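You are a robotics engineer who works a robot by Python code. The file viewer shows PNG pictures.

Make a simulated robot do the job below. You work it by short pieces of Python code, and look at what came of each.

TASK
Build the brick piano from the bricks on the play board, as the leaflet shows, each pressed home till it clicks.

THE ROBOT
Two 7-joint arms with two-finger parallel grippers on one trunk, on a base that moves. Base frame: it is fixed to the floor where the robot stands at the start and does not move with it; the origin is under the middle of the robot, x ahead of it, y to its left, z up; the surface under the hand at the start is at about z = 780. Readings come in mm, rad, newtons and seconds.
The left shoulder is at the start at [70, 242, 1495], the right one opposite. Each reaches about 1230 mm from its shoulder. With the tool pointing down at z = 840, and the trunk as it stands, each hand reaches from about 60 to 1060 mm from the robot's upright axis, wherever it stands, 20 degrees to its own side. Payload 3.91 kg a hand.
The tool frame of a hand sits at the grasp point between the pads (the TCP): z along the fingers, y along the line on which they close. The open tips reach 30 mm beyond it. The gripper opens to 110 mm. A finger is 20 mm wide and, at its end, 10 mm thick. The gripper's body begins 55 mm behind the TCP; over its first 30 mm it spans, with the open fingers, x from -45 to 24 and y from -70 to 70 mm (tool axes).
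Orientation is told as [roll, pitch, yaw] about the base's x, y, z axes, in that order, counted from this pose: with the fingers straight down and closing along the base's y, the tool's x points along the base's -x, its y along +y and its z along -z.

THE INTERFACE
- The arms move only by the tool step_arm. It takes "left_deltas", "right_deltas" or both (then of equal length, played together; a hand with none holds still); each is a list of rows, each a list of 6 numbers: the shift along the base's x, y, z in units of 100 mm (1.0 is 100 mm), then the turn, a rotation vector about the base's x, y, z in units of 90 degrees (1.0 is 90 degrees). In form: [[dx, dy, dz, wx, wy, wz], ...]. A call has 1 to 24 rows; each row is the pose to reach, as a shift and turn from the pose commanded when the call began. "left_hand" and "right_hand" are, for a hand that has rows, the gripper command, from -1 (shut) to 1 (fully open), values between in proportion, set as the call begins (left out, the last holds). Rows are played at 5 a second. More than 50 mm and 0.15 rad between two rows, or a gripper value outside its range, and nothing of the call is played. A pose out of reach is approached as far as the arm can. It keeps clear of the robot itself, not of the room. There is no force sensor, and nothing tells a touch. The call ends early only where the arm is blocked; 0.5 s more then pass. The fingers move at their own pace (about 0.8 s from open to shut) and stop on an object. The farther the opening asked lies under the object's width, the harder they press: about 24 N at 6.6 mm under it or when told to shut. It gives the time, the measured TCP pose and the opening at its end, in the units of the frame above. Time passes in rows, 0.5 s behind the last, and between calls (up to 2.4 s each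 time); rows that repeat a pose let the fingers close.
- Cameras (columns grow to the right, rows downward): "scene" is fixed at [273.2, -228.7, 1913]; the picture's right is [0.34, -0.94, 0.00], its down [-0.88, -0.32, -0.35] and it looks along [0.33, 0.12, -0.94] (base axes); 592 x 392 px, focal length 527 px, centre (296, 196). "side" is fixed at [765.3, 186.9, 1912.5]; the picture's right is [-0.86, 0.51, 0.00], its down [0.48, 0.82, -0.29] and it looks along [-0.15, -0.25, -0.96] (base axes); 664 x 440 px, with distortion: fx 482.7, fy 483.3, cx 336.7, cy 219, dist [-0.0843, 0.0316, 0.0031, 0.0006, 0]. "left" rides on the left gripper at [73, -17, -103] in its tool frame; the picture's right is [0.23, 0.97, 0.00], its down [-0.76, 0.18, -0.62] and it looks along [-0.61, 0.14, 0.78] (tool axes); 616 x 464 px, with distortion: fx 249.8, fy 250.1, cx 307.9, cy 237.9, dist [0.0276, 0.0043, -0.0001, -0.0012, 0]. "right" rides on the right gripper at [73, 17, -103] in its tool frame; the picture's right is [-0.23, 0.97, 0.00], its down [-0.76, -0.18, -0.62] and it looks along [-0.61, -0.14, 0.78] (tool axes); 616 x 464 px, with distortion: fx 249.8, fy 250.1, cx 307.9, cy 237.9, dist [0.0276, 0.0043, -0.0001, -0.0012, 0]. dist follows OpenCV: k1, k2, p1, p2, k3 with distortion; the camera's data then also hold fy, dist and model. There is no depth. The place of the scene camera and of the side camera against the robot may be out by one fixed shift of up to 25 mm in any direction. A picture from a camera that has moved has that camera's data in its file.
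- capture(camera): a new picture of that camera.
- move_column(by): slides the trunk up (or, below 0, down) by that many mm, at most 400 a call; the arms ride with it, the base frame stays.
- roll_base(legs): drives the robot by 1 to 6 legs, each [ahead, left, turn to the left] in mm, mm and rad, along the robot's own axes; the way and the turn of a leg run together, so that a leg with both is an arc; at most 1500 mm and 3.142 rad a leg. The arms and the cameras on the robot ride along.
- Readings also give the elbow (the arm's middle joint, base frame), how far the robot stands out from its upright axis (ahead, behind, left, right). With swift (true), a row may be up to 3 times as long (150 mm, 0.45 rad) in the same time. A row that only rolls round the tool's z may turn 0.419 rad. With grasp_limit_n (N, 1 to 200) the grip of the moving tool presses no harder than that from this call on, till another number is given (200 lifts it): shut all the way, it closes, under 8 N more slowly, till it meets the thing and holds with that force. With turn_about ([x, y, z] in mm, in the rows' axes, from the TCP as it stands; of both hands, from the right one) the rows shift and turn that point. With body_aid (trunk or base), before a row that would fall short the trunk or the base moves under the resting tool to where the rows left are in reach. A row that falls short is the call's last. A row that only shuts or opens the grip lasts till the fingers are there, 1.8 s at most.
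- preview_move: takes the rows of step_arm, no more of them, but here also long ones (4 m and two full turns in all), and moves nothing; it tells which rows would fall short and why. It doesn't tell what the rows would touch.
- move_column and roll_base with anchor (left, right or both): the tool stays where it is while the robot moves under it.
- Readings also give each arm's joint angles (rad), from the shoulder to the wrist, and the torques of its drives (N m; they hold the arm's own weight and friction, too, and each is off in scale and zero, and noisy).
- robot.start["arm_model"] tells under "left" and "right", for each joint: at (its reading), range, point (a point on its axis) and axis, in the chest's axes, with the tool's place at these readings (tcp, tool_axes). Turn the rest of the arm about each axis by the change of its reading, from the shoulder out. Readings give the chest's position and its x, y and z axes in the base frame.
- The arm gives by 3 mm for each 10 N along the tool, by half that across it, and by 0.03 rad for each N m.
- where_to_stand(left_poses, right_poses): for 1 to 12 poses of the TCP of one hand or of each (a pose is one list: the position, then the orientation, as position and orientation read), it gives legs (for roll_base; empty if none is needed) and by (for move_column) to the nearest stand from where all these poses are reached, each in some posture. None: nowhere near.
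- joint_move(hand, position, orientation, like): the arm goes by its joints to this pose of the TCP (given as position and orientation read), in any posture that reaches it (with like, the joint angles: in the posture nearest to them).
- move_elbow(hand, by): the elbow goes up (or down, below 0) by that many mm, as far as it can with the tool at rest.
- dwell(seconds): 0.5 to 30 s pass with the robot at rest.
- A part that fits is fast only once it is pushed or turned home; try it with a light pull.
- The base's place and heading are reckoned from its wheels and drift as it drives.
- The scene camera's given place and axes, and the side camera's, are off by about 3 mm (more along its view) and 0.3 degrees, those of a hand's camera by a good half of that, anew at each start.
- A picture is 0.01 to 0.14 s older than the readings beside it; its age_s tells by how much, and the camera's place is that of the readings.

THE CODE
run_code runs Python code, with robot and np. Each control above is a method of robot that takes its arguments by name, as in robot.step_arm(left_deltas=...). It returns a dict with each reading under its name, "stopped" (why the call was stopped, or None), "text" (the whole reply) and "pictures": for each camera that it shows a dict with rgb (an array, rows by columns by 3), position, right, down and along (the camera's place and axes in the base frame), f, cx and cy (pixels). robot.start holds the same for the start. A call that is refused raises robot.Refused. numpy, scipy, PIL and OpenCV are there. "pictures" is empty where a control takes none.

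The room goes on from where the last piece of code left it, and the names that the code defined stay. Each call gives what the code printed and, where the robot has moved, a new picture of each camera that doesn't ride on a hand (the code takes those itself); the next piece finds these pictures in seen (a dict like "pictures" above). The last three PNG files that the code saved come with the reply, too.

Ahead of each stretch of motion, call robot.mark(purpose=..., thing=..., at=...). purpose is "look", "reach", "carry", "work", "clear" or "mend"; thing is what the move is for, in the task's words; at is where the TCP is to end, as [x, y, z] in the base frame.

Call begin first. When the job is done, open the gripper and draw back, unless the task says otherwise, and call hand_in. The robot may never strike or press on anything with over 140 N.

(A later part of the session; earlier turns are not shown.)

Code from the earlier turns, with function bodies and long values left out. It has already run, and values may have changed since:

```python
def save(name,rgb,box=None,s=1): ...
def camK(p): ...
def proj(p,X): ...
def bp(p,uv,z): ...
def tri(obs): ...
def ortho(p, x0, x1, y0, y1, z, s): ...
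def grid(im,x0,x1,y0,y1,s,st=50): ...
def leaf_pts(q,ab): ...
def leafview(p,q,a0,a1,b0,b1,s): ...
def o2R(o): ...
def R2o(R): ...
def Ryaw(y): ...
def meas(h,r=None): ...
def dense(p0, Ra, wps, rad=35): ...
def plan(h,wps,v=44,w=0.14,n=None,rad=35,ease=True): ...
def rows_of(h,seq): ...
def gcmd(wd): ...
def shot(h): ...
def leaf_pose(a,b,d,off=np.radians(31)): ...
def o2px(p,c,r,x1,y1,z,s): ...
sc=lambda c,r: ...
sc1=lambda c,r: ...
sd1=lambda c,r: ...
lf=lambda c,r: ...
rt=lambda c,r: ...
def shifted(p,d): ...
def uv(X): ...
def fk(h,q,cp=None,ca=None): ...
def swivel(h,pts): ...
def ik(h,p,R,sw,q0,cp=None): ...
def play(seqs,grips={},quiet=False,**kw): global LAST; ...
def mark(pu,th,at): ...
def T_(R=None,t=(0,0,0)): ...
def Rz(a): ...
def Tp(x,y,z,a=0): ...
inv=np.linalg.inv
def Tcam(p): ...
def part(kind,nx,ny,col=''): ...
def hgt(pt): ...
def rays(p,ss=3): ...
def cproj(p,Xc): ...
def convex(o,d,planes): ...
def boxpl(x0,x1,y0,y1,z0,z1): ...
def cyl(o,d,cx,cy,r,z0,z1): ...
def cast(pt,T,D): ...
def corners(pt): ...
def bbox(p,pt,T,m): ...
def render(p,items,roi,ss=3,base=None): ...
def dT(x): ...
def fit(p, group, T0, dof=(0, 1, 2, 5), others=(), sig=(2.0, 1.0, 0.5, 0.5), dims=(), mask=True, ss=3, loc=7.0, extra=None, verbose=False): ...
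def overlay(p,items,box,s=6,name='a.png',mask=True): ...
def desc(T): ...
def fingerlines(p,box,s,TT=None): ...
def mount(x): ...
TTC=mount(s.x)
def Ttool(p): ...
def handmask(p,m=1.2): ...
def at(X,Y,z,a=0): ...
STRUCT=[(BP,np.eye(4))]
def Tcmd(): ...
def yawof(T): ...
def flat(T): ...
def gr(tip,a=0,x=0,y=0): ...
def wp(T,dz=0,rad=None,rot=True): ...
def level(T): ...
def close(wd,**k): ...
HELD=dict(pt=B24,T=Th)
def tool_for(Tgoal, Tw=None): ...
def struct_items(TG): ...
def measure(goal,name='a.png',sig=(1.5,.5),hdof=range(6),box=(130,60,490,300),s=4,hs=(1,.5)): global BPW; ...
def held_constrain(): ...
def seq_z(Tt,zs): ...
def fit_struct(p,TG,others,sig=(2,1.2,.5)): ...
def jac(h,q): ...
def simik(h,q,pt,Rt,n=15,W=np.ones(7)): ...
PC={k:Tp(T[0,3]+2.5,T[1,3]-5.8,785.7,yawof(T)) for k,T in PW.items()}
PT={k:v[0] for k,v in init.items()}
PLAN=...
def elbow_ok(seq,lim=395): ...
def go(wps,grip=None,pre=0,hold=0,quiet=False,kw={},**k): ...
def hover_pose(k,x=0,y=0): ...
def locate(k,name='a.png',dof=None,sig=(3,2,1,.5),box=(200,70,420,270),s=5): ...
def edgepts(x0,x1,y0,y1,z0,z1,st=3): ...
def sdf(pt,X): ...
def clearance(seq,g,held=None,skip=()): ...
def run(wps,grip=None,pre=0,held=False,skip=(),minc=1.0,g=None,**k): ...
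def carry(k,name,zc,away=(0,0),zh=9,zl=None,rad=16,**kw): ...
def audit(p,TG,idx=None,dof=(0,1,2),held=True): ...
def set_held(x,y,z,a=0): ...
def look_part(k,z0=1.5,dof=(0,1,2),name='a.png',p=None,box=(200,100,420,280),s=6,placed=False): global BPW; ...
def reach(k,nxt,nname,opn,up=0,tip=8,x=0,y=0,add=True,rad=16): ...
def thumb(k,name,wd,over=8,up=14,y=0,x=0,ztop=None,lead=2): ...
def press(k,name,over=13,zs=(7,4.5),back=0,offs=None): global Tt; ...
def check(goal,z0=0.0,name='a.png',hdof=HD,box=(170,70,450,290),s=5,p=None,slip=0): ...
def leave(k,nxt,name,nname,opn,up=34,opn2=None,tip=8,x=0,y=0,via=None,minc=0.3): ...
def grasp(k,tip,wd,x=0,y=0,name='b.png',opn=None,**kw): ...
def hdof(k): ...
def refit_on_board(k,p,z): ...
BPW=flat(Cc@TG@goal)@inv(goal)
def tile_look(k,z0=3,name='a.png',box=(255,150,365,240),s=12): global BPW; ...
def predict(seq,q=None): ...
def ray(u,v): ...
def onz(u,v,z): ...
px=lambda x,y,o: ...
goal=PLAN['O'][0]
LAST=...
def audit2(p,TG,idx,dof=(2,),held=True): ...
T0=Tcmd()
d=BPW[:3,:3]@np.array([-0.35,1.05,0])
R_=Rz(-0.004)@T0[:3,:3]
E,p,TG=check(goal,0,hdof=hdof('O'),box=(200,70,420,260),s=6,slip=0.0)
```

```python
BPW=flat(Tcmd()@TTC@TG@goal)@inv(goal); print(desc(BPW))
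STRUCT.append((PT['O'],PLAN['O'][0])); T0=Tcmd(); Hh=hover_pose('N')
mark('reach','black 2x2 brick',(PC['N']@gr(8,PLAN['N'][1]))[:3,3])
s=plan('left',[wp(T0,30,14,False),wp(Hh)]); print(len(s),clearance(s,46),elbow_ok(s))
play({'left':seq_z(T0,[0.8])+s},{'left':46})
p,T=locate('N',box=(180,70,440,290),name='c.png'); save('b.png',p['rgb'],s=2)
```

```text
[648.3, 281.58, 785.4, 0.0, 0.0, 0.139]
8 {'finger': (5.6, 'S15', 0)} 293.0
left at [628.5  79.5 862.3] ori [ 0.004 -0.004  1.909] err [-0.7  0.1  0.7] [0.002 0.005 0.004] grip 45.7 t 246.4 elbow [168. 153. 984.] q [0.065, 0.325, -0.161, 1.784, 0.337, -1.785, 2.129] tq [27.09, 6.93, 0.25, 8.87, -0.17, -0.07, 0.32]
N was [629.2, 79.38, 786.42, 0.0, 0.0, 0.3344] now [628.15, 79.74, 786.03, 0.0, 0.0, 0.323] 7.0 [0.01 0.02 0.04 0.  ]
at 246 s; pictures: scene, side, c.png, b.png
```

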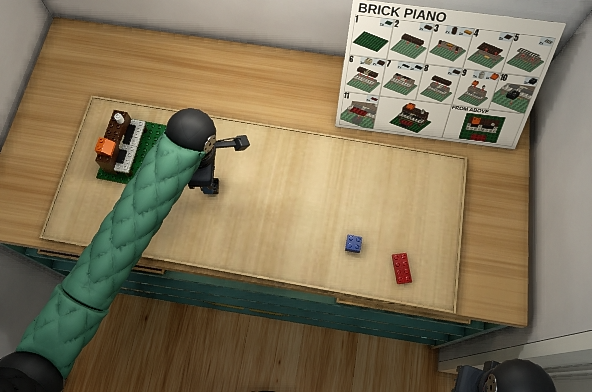

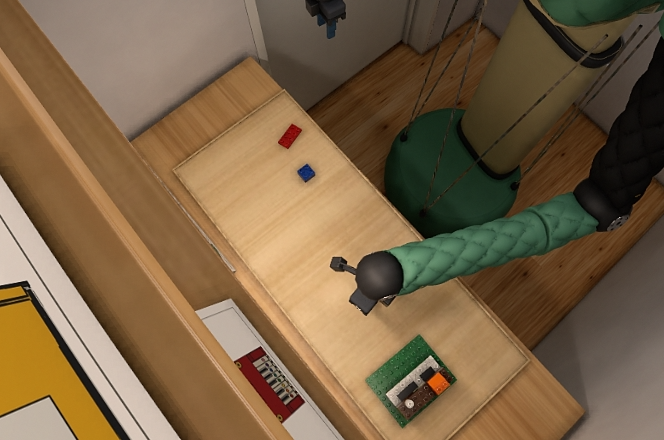

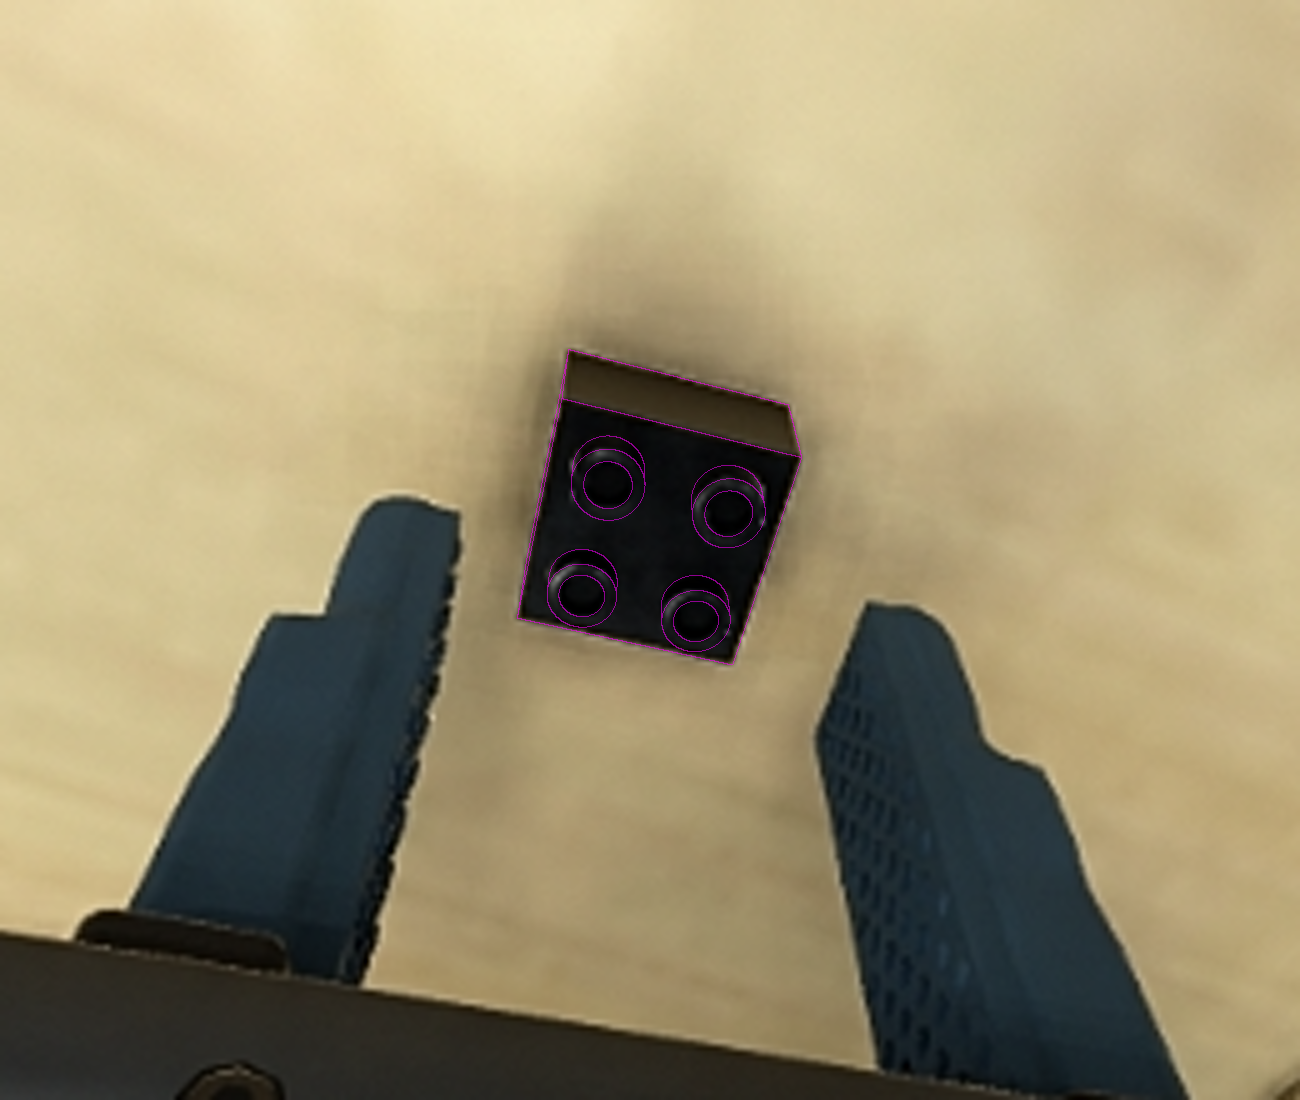

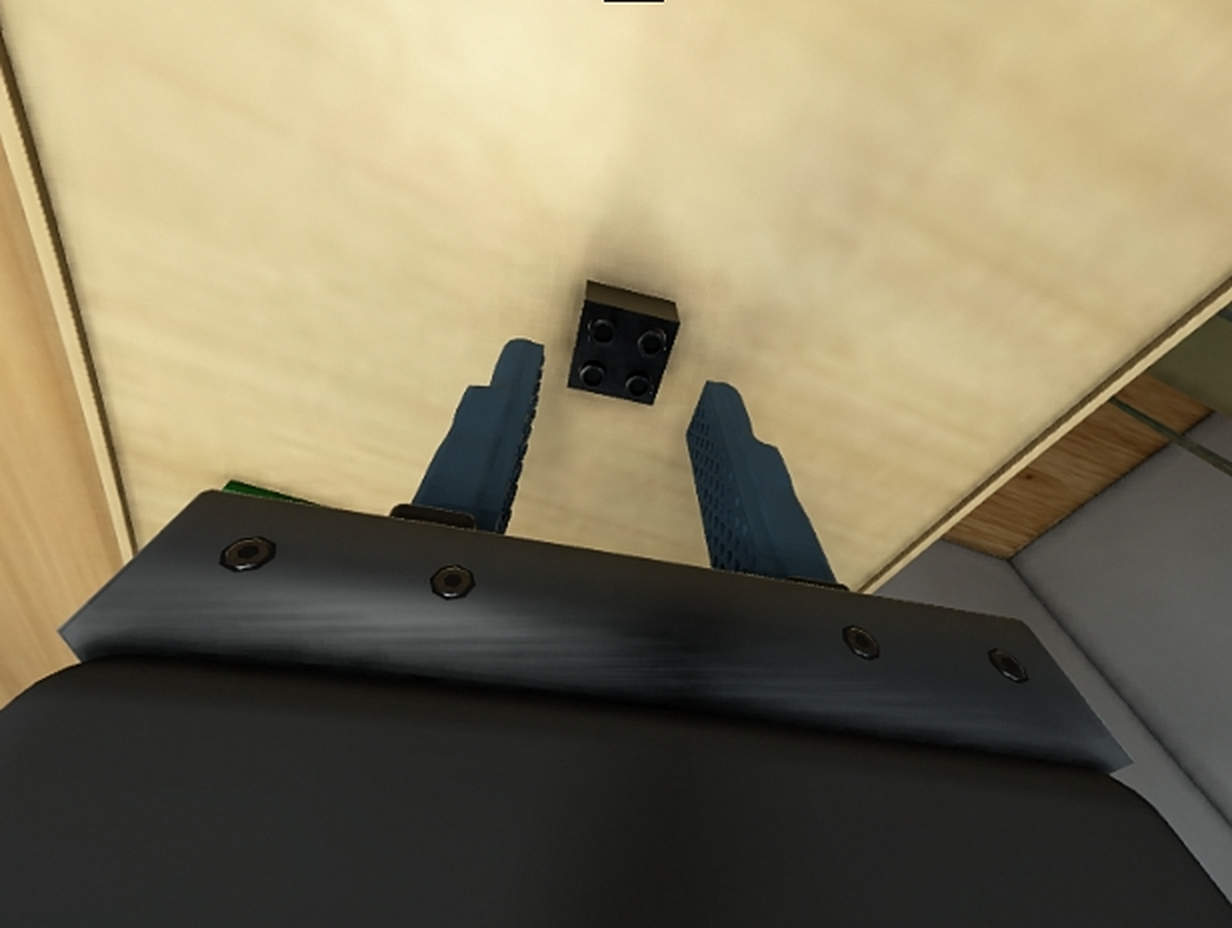

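```python
refit_on_board('N',p,786.0)
p=grasp('N',8.5,22)
assert 29.5<LAST['left_grip_width']<32
carry('N','black 2x2 brick',24,zl=30,zh=7.5)
goal=PLAN['N'][0]; E,p,TG=measure(goal,hdof=hdof('N'),box=(150,70,450,290))
```

```text
N [628.14, 79.76, 786.0, 0.0, 0.0, 0.3228]
3 rows, clearance {'finger': (99, None)} elbow 155.0
left at [626.5  80.2 824.9] ori [ 0.005 -0.003  1.9  ] err [-1.6  0.4  0.4] [0.001 0.006 0.006] grip 45.7 t 247.4 elbow [158. 148. 984.] q [0.052, 0.316, -0.168, 1.724, 0.321, -1.717, 2.107] tq [26.0, 6.88, -0.99, 8.53, -0.24, 0.0, 0.68]
left at [626.4  79.9 824.7] ori [ 0.005 -0.003  1.9  ] err [-1.7  0.1  0.2] [0.001 0.006 0.006] grip 30.4 t 248.2 elbow [158. 148. 984.] q [0.052, 0.314, -0.169, 1.723, 0.321, -1.719, 2.107] tq [26.51, 6.63, 0.28, 9.34, -0.24, 0.0, 0.49]
in hand [0.09, -0.3, 38.32, 0.0, 0.0, 1.573] 4.7
6 rows, clearance {'finger': (11.3, 'S0', 5), 'part': (3.0, 'S0', 5)} elbow 237.0
left at [654.9 234.5 839.8] ori [-1.000e-03 -1.000e-03  1.714e+00] err [-0.2  0.7  2.2] [ 0.001 -0.001  0.002] grip 30.4 t 250.4 elbow [ 186.  233. 1020.] q [0.091, 0.487, -0.079, 1.611, 0.492, -1.656, 1.803] tq [28.86, 14.69, 1.67, 7.87, -0.33, 0.02, 0.55]
held [0.1, -0.13, 37.88, -0.0, 0.0, 1.5682] 3.3 plate [649.09, 280.93, 786.19, 0.0024, 0.0008, 0.1388] 7.5
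part vs seat [-0.71, 0.61, 7.25, -0.0024, -0.0008, 0.005]
at 250 s; pictures: scene, side, b.png, a.png
```

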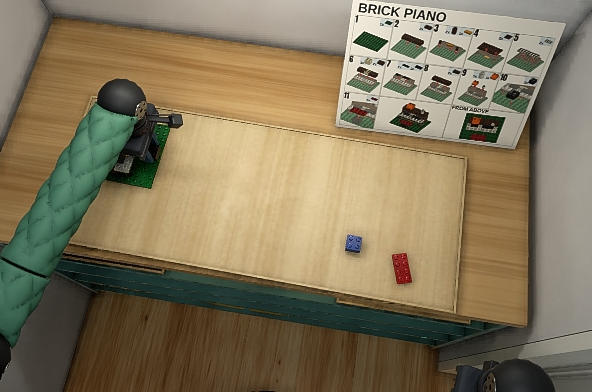

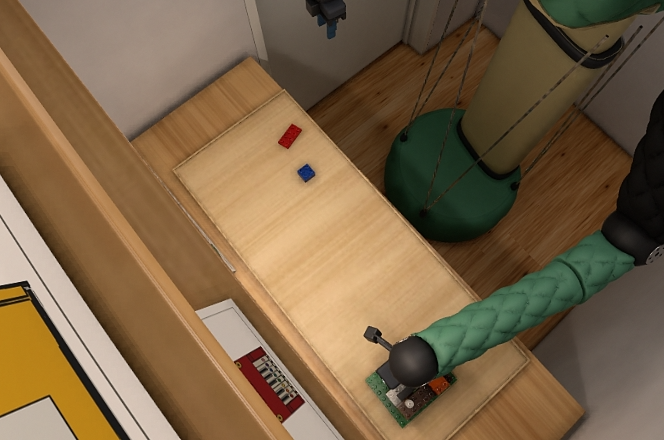

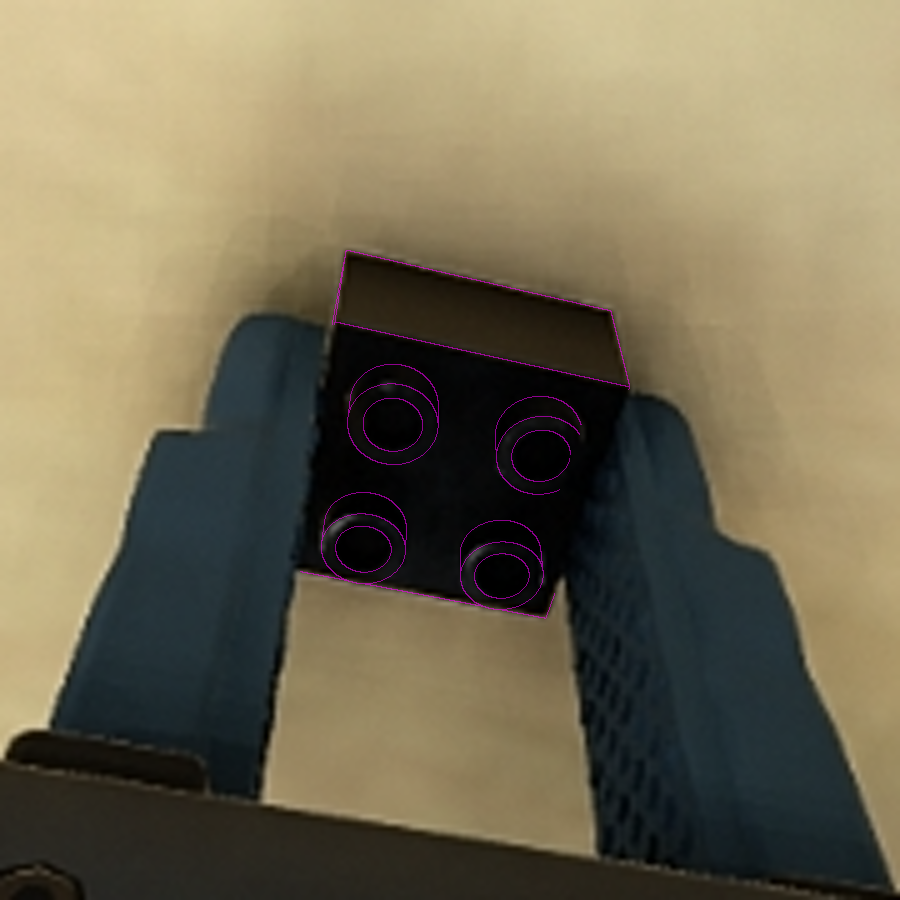

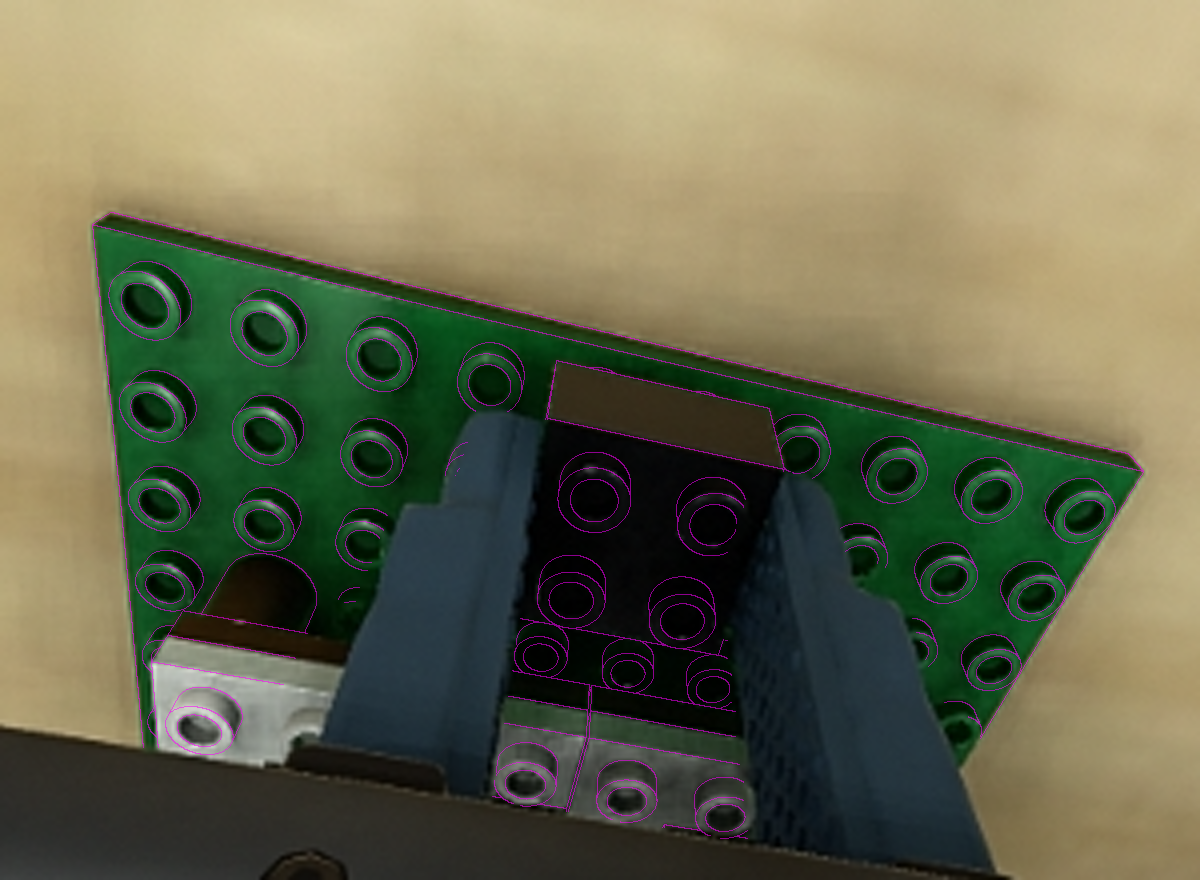

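```python
set_held(0.1,-0.18,38.0,1.570)
BPW[:3,3]+=[-0.2,0.3,0]
press('N','black 2x2 brick',over=11,zs=(6.2,4.5),back=-1.5)
E,p,TG=check(goal,0,hdof=hdof('N'),box=(180,90,440,280),s=5)
```

```text
left at [655.6 234.1 832. ] ori [-1.000e-03  1.000e-03  1.714e+00] err [-0.1  0.6  3. ] [-0.001 -0.001  0.005] grip 30.4 t 252.5 elbow [ 187.  235. 1021.] q [0.093, 0.489, -0.089, 1.595, 0.496, -1.639, 1.805] tq [26.76, 13.33, 0.91, 6.31, -0.47, 0.06, 0.63]
held [0.18, -0.39, 38.1, -0.0008, 0.0025, 1.569] 3.3 plate [649.11, 281.05, 785.52, 0.0025, 0.0008, 0.1359] 7.2
height if centred 0.19 free [-0.16, 0.51, -0.93, -0.0, 0.0, 0.0039]
at 252 s; pictures: scene, side, a.png
```

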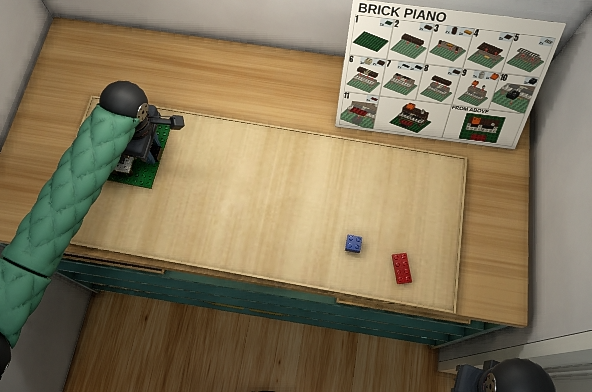

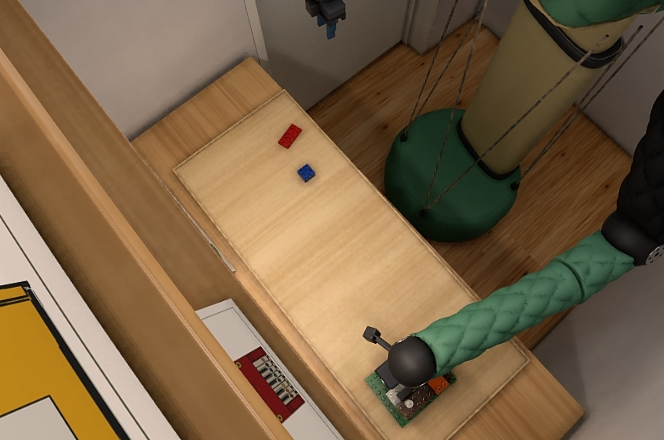

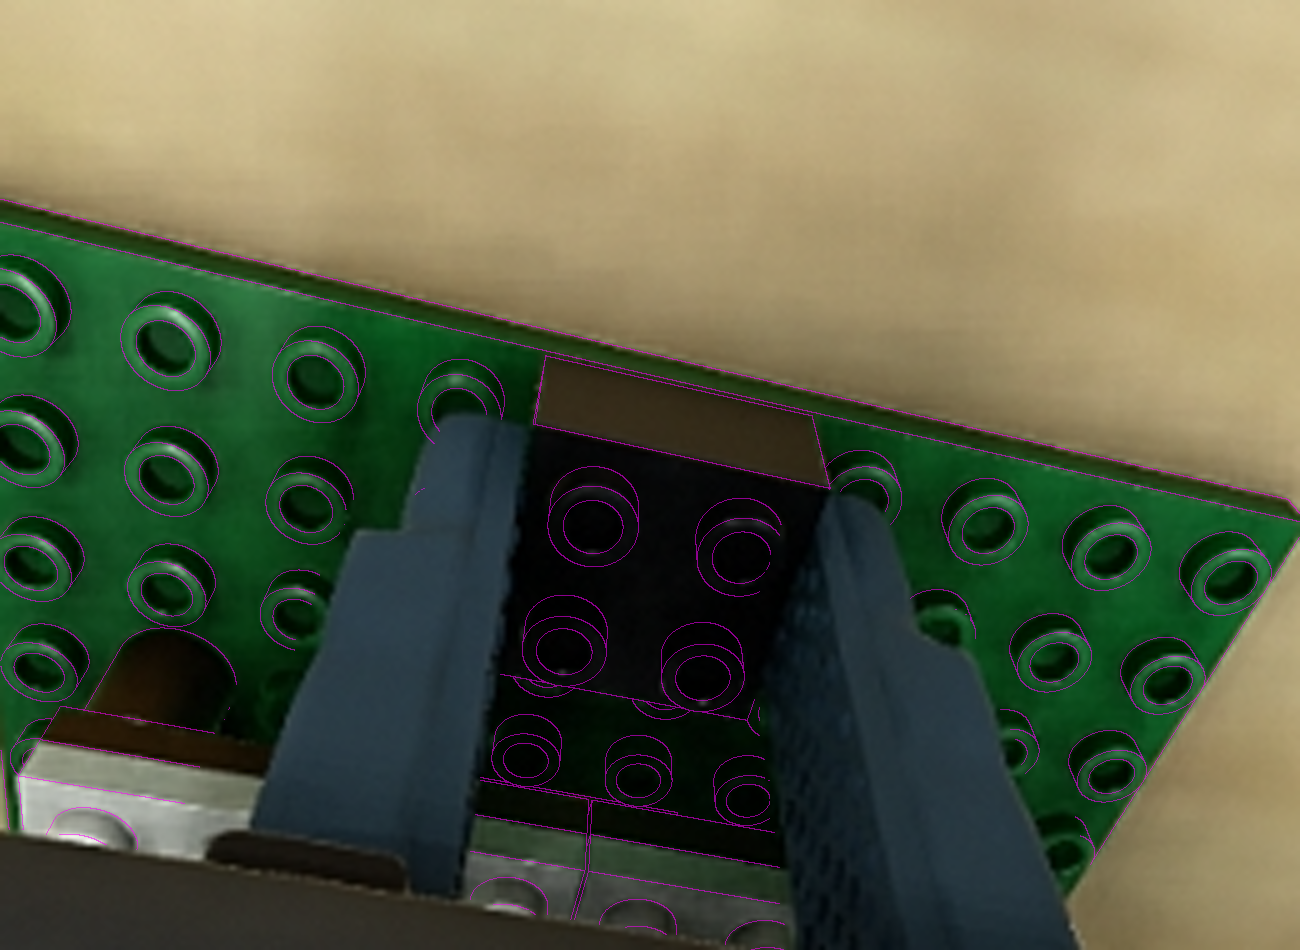

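```python
BPW=flat(Tcmd()@TTC@TG@goal)@inv(goal); BPW[2,3]=786.0; print(desc(BPW))
for a in (0,np.pi/2):
    Hh=level(PC['R']@gr(hgt(PT['R'])+26,a)); Ts=level(BPW@PLAN['R'][0]@gr(8,a))
    s=plan('left',[wp(Tcmd(),34,16,False),wp(Hh)]); o=predict(s); print(a,len(s),o[-1][0].round(2),o[-1][1],robot.preview_move(left_deltas=rows_of('left',s))['text'][:200])
    s=plan('left',[wp(Tcmd(),34,16,False),wp(Hh,0,1),wp(Ts,30,1),wp(Ts)]); o=predict(s); print('   seat',o[-1][0].round(2),o[-1][1])
```

```text
[649.12, 281.04, 786.0, 0.0, 0.0, 0.1359]
0 16 [ 0.35  0.06 -0.9   1.57  0.31 -1.74  1.38] [272. -26. 994.] every row is in reach
   seat [ 0.24  0.84 -0.55  1.62  0.84 -1.44  0.54] [ 247.  368. 1135.]
1.5707963267948966 16 [ 0.14 -0.18 -0.56  1.57 -0.08 -1.78  2.6 ] [ 152. -126.  976.] every row is in reach
   seat [ 0.1   0.5  -0.08  1.62  0.5  -1.68  1.81] [ 190.  241. 1023.]
at 252 s; pictures: scene, side
```

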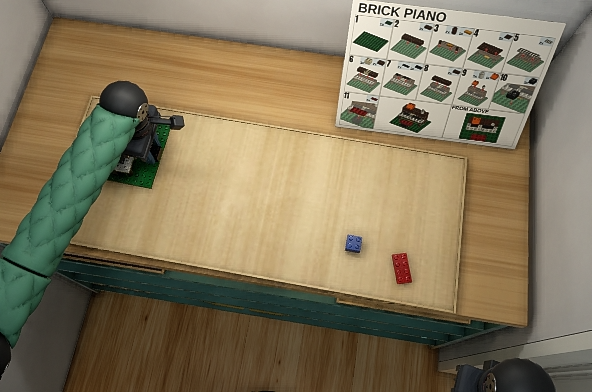

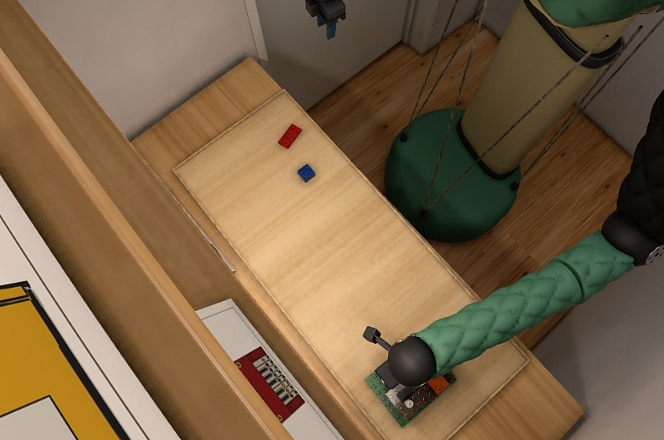

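```python
leave('N','R','black 2x2 brick','red 2x4 plate',44,up=34,tip=7.7)
p,T=locate('R',box=(180,70,440,290),name='c.png')
```

```text
16 rows, clearance {'finger': (6.0, 'S19', 0)} elbow 246.0
left at [ 592.4 -373.8  850.8] ori [-0.003 -0.004  0.466] err [-0.8 -2.3  1.1] [-0.001 -0.005  0.001] grip 43.8 t 256.6 elbow [273. -23. 995.] q [0.346, 0.068, -0.897, 1.583, 0.309, -1.738, 1.382] tq [35.52, -9.66, -0.36, 8.33, -0.15, -0.03, 0.38]
R was [593.16, -371.49, 787.26, 0.0, 0.0, 0.4646] now [592.62, -371.07, 786.46, 0.0, 0.0, 0.4554] 11.5 [0.03 0.01 0.05 0.  ]
at 257 s; pictures: scene, side, c.png
```

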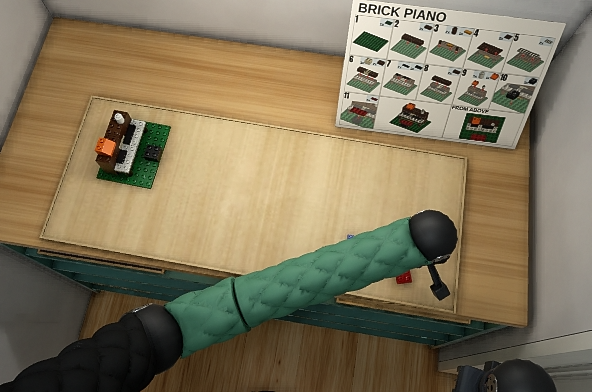

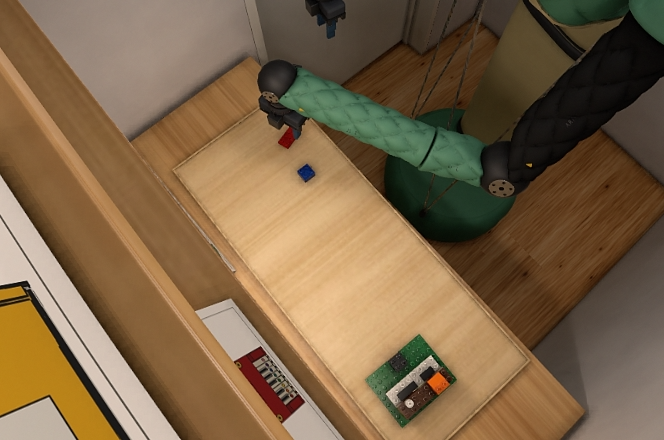

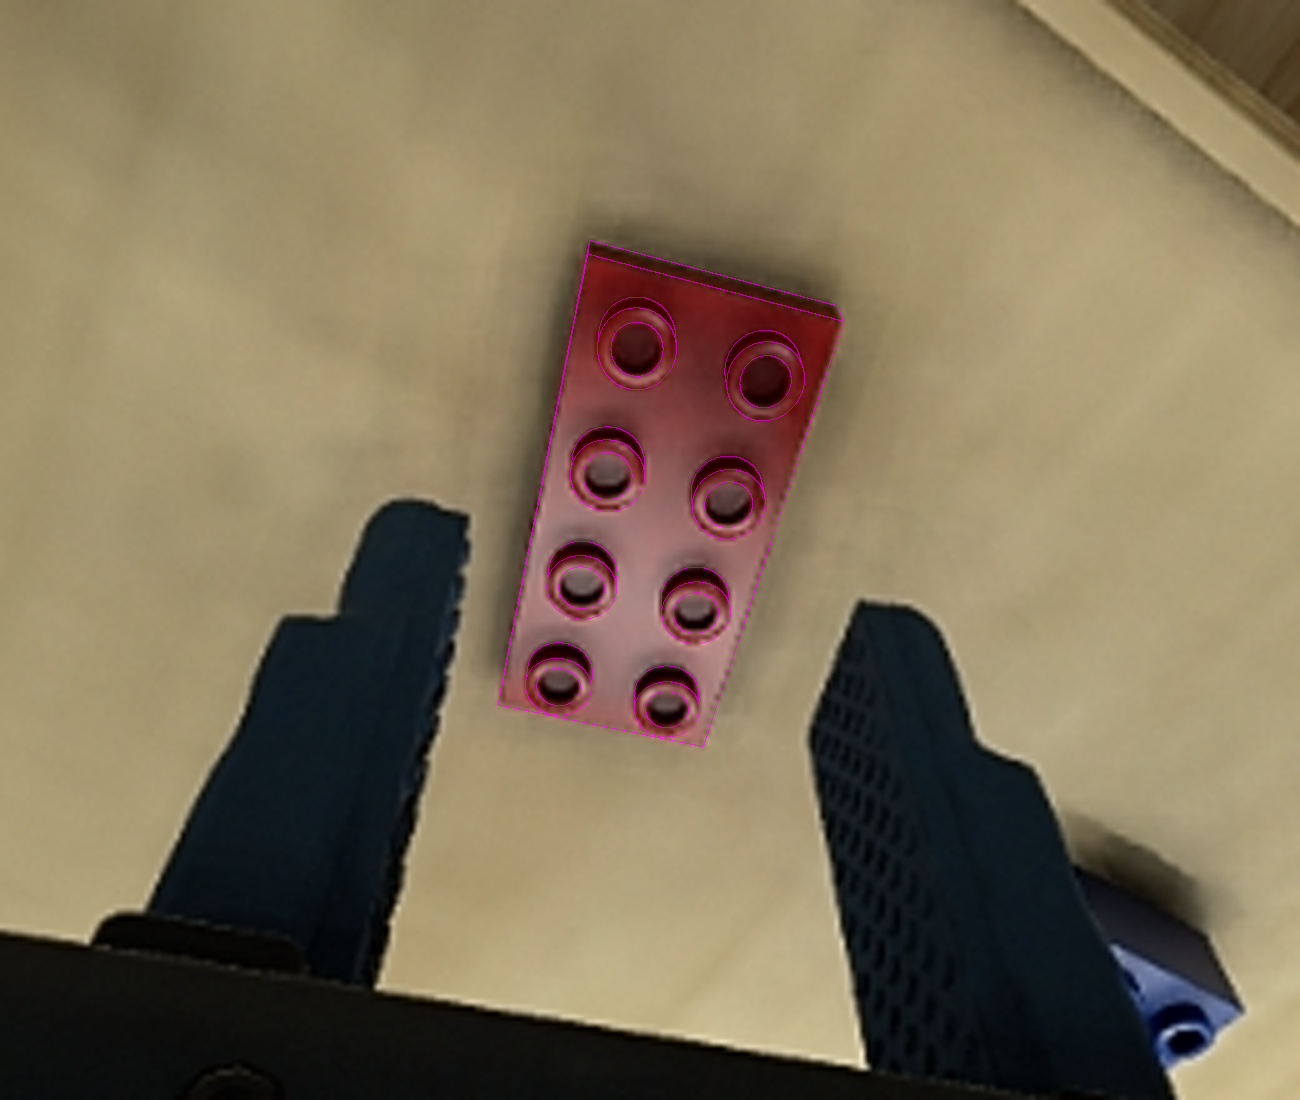

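```python
refit_on_board('R',p,786.6)
p=grasp('R',7.8,16,opn=34)
```

```text
R [592.56, -371.12, 786.6, 0.0, 0.0, 0.4556]
2 rows, clearance {'finger': (61.2, 'U', 1)} elbow -24.0
left at [ 591.2 -369.9  826. ] ori [ 0.003 -0.004  0.457] err [-1.4  1.2  1.6] [ 0.004 -0.002  0.001] grip 33.6 t 258.1 elbow [269. -26. 991.] q [0.337, 0.07, -0.902, 1.545, 0.3, -1.698, 1.365] tq [34.71, -9.52, -0.89, 8.22, -0.37, 0.19, 0.37]
left at [ 591.7 -369.9  825.8] ori [ 0.003 -0.002  0.457] err [-0.9  1.2  1.4] [ 0.004 -0.     0.001] grip 24.7 t 258.7 elbow [269. -26. 991.] q [0.337, 0.07, -0.902, 1.543, 0.302, -1.698, 1.363] tq [34.6, -10.19, -0.83, 7.58, -0.41, 0.12, 0.48]
in hand [0.37, 0.04, 38.07, -0.0, 0.0, 0.0044] 10.1
at 259 s; pictures: scene, side, b.png
```

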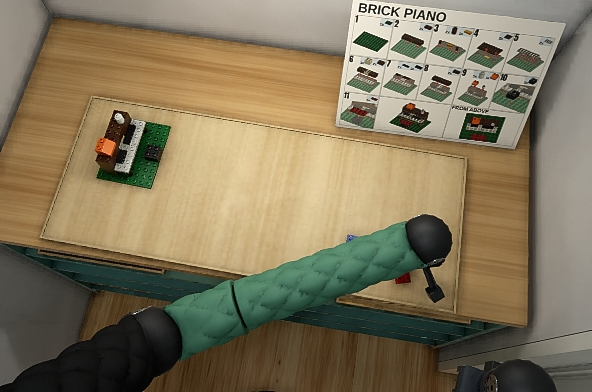

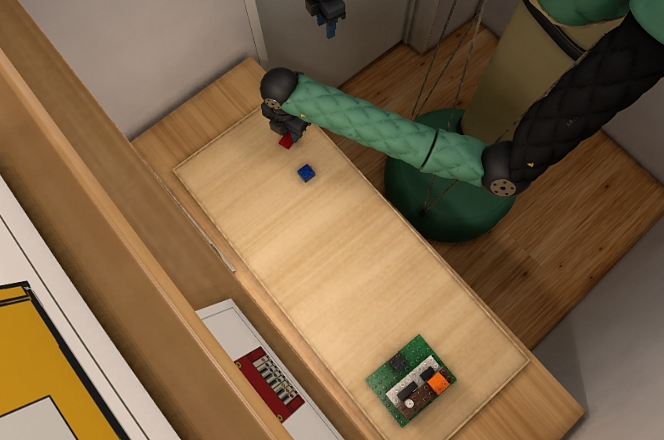

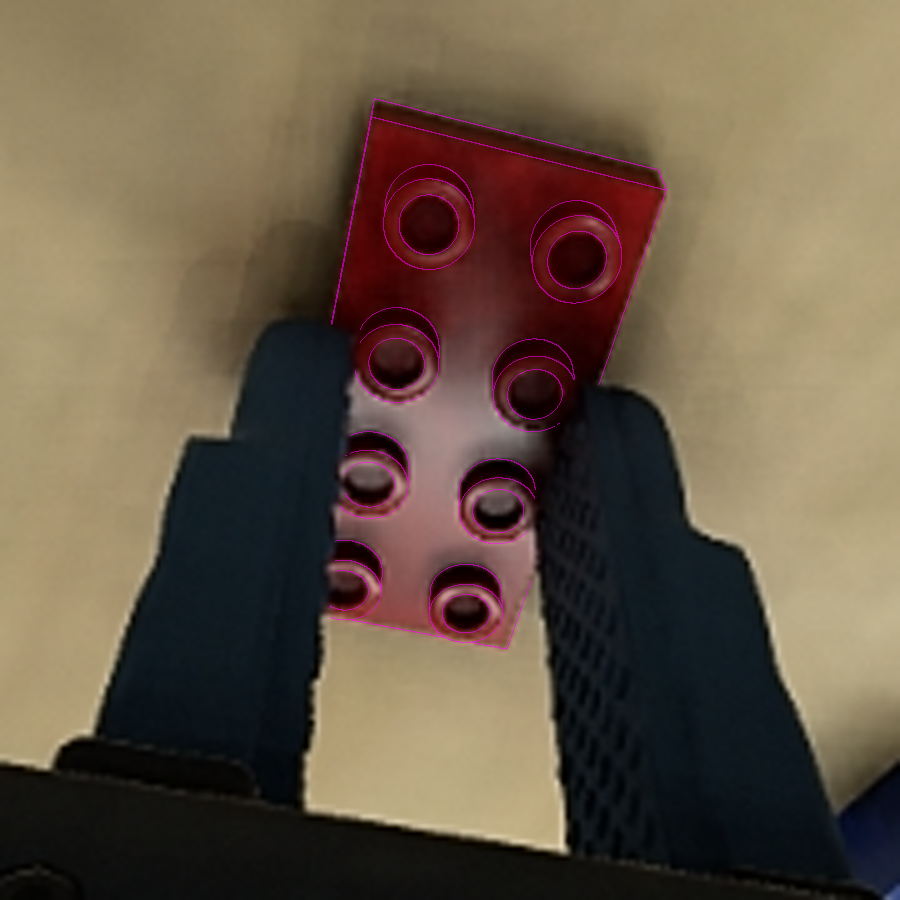

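```python
carry('R','red 2x4 plate',26,zl=46,zh=7.5)
goal=PLAN['R'][0]; E,p,TG=measure(goal,hdof=hdof('R'),box=(170,70,470,290))
audit2(p,TG,[8,9,13,14,15,16,17,18])
```

```text
17 rows, clearance {'finger': (10.2, 'S9', 16), 'part': (3.0, 'S19', 16)} elbow 369.0
left at [654.8 235.2 857.9] ori [0.    0.002 0.141] err [-1.2  1.6  0.7] [-0.     0.002  0.001] grip 24.7 t 263.1 elbow [ 248.  365. 1139.] q [0.23, 0.84, -0.525, 1.642, 0.841, -1.45, 0.543] tq [31.59, 19.2, 5.31, 5.08, -0.3, 0.12, 0.47]
held [-0.05, -0.05, 38.88, -0.0, 0.0, 0.0081] 6.3 plate [649.34, 279.88, 786.57, -0.001, -0.0001, 0.1388] 6.3
part vs seat [0.22, 1.23, 6.07, 0.001, 0.0001, -0.0066]
part 8 plate off its seat by ([-0.0, -0.0, -0.24, -0.0, 0.0, -0.0], array([0.01], dtype=float32))
part 9 plate off its seat by ([0.0, 0.0, 0.66, -0.0, 0.0, -0.0], array([0.05], dtype=float32))
part 13 tile off its seat by ([-0.0, 0.0, 0.38, -0.0, 0.0, -0.0], array([0.01], dtype=float32))
part 14 tile off its seat by ([-0.0, 0.0, 0.42, -0.0, 0.0, -0.0], array([0.02], dtype=float32))
part 15 brick off its seat by ([0.0, 0.0, -0.12, -0.0, 0.0, -0.0], array([0.01], dtype=float32))
part 16 brick off its seat by ([0.0, 0.0, -0.0, -0.0, 0.0, -0.0], array([0.01], dtype=float32))
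part 17 round off its seat by None
part 18 slope off its seat by ([0.0, 0.0, 0.15, -0.0, 0.0, -0.0], array([0.01], dtype=float32))
at 263 s; pictures: scene, side, a.png
```

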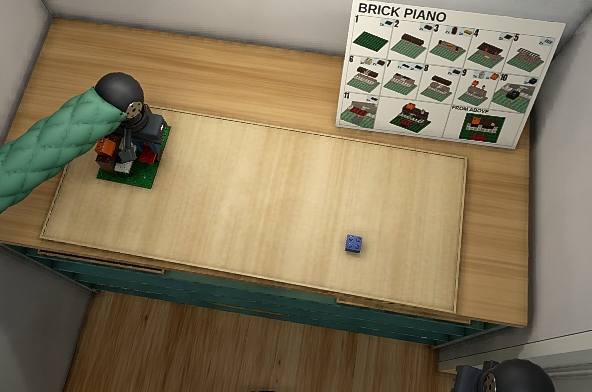

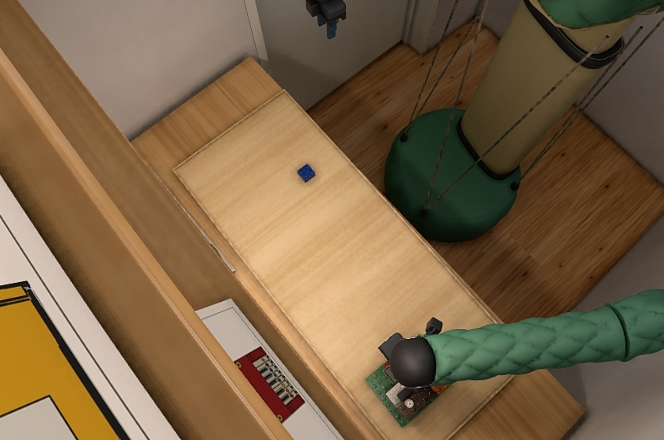

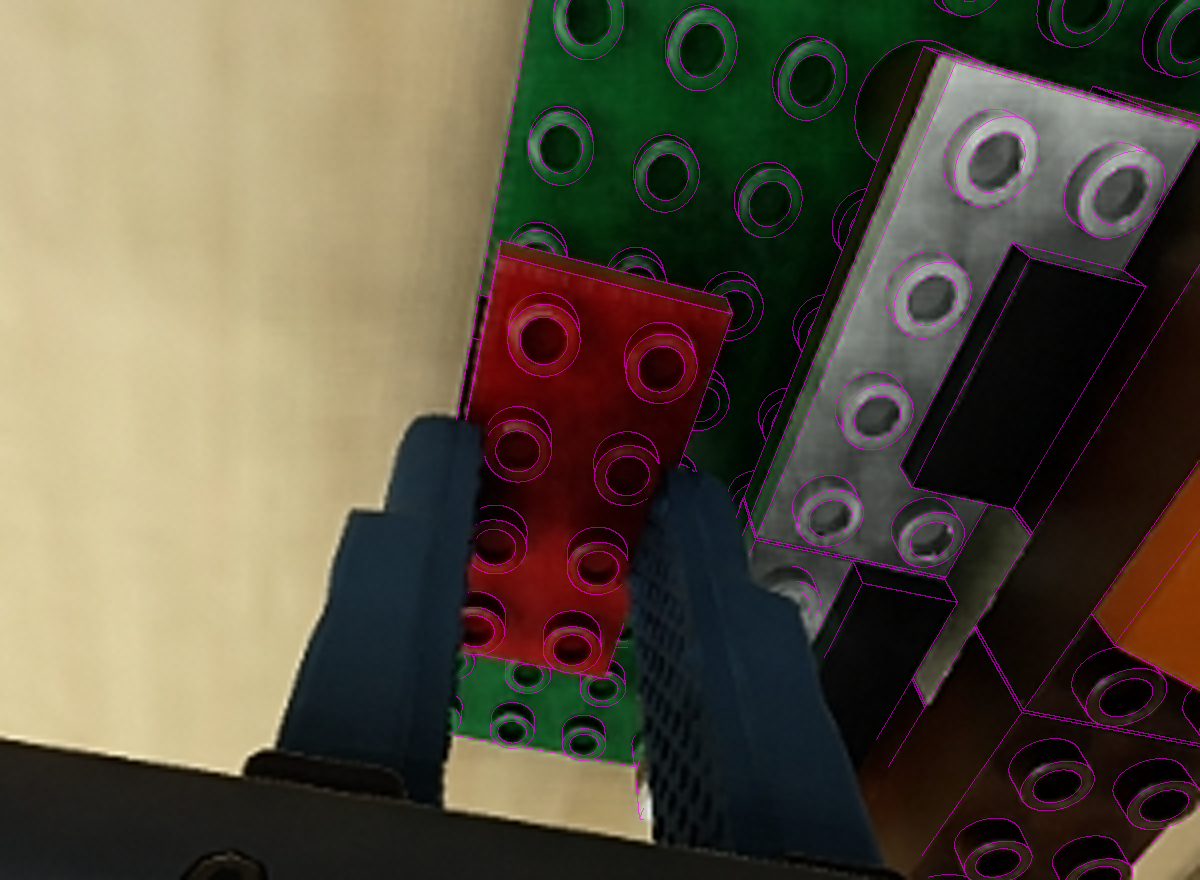

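```python
set_held(0.2,-0.02,38.4,0.006)
Tt=tool_for(goal); mark('carry','red 2x4 plate',Tt[:3,3])
play({'left':seq_z(Tt,[5.2])})
E,p,TG=measure(goal,hdof=hdof('R'),box=(170,70,470,290))
set_held(0.2,-0.02,38.4,0.006); print('with the mean in-hand pose',desc(inv(TG@goal)@HELD['T']))
```

```text
left at [653.8 232.7 858.3] ori [0.    0.002 0.141] err [-2.4  0.3  2.5] [-0.     0.002 -0.004] grip 24.7 t 263.6 elbow [ 244.  366. 1133.] q [0.23, 0.838, -0.527, 1.644, 0.838, -1.45, 0.545] tq [32.24, 19.25, 5.61, 4.53, -0.23, 0.01, 0.52]
held [-0.07, -0.08, 38.93, 0.0, 0.0, 0.008] 5.7 plate [649.5, 280.71, 786.04, -0.0021, -0.0002, 0.1429] 6.0
part vs seat [-0.2, -0.79, 5.14, 0.0021, 0.0002, -0.0061]
with the mean in-hand pose [-0.47, -0.84, 5.67, 0.0021, 0.0002, -0.0041]
at 264 s; pictures: scene, side, a.png
```

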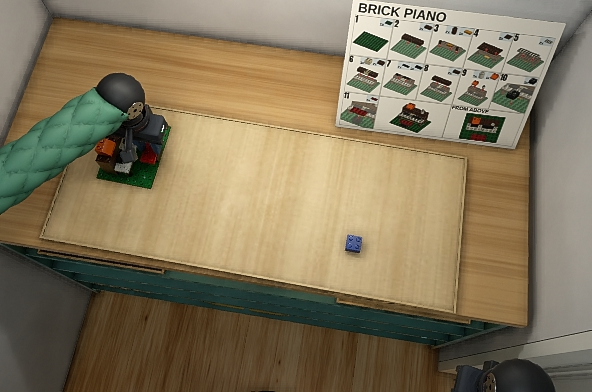

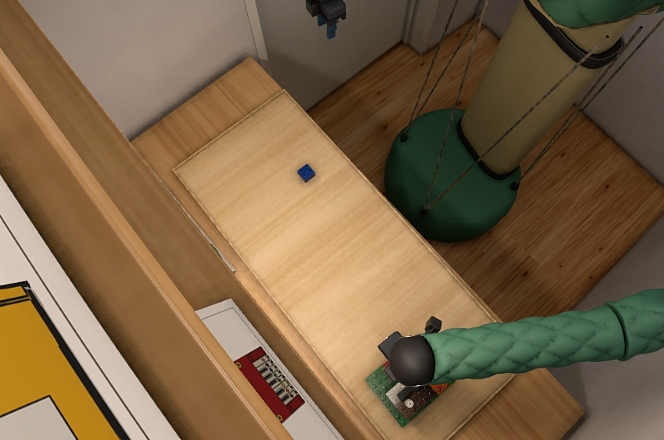

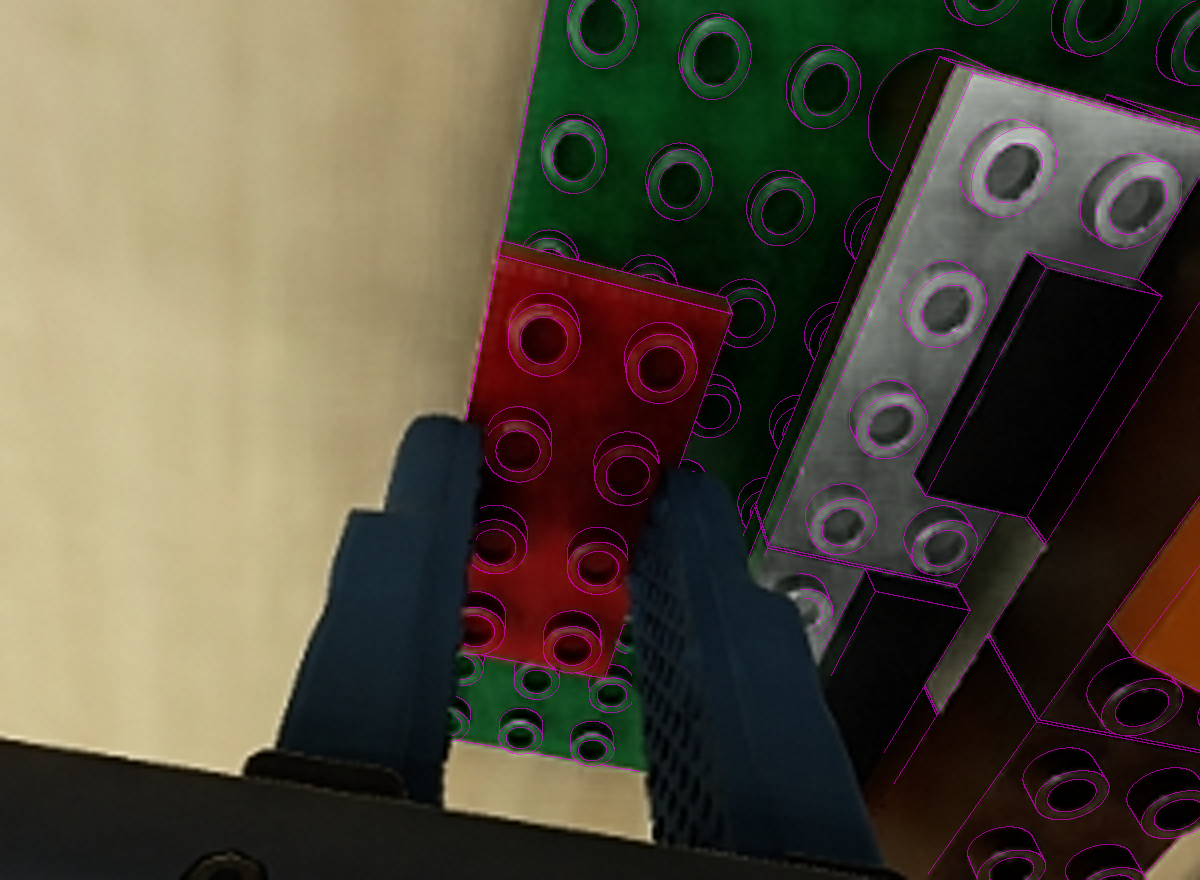

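```python
BPW[:3,3]+=[-0.05,-0.22,0]
press('R','red 2x4 plate',over=12.5,zs=(5.0,4.2),back=-1.4)
E,p,TG=check(goal,0,hdof=hdof('R'),box=(200,90,460,280),s=5,slip=1.0)
```

```text
left at [656.5 232.2 850.3] ori [-0.001  0.002  0.148] err [ 0.  -0.8  1.6] [-0.001  0.002 -0.001] grip 24.7 t 266.0 elbow [ 248.  359. 1133.] q [0.23, 0.831, -0.527, 1.628, 0.834, -1.442, 0.545] tq [30.4, 19.74, 5.68, 3.96, -0.09, 0.01, 0.56]
held [0.37, -0.06, 37.26, 0.0005, -0.0001, 0.0068] 5.9 plate [649.1, 280.47, 786.23, -0.0005, 0.0001, 0.1432] 6.1
height if centred -0.08 free [0.15, 0.02, -0.37, 0.0, 0.0, -0.0011]
at 266 s; pictures: scene, side, a.png
```

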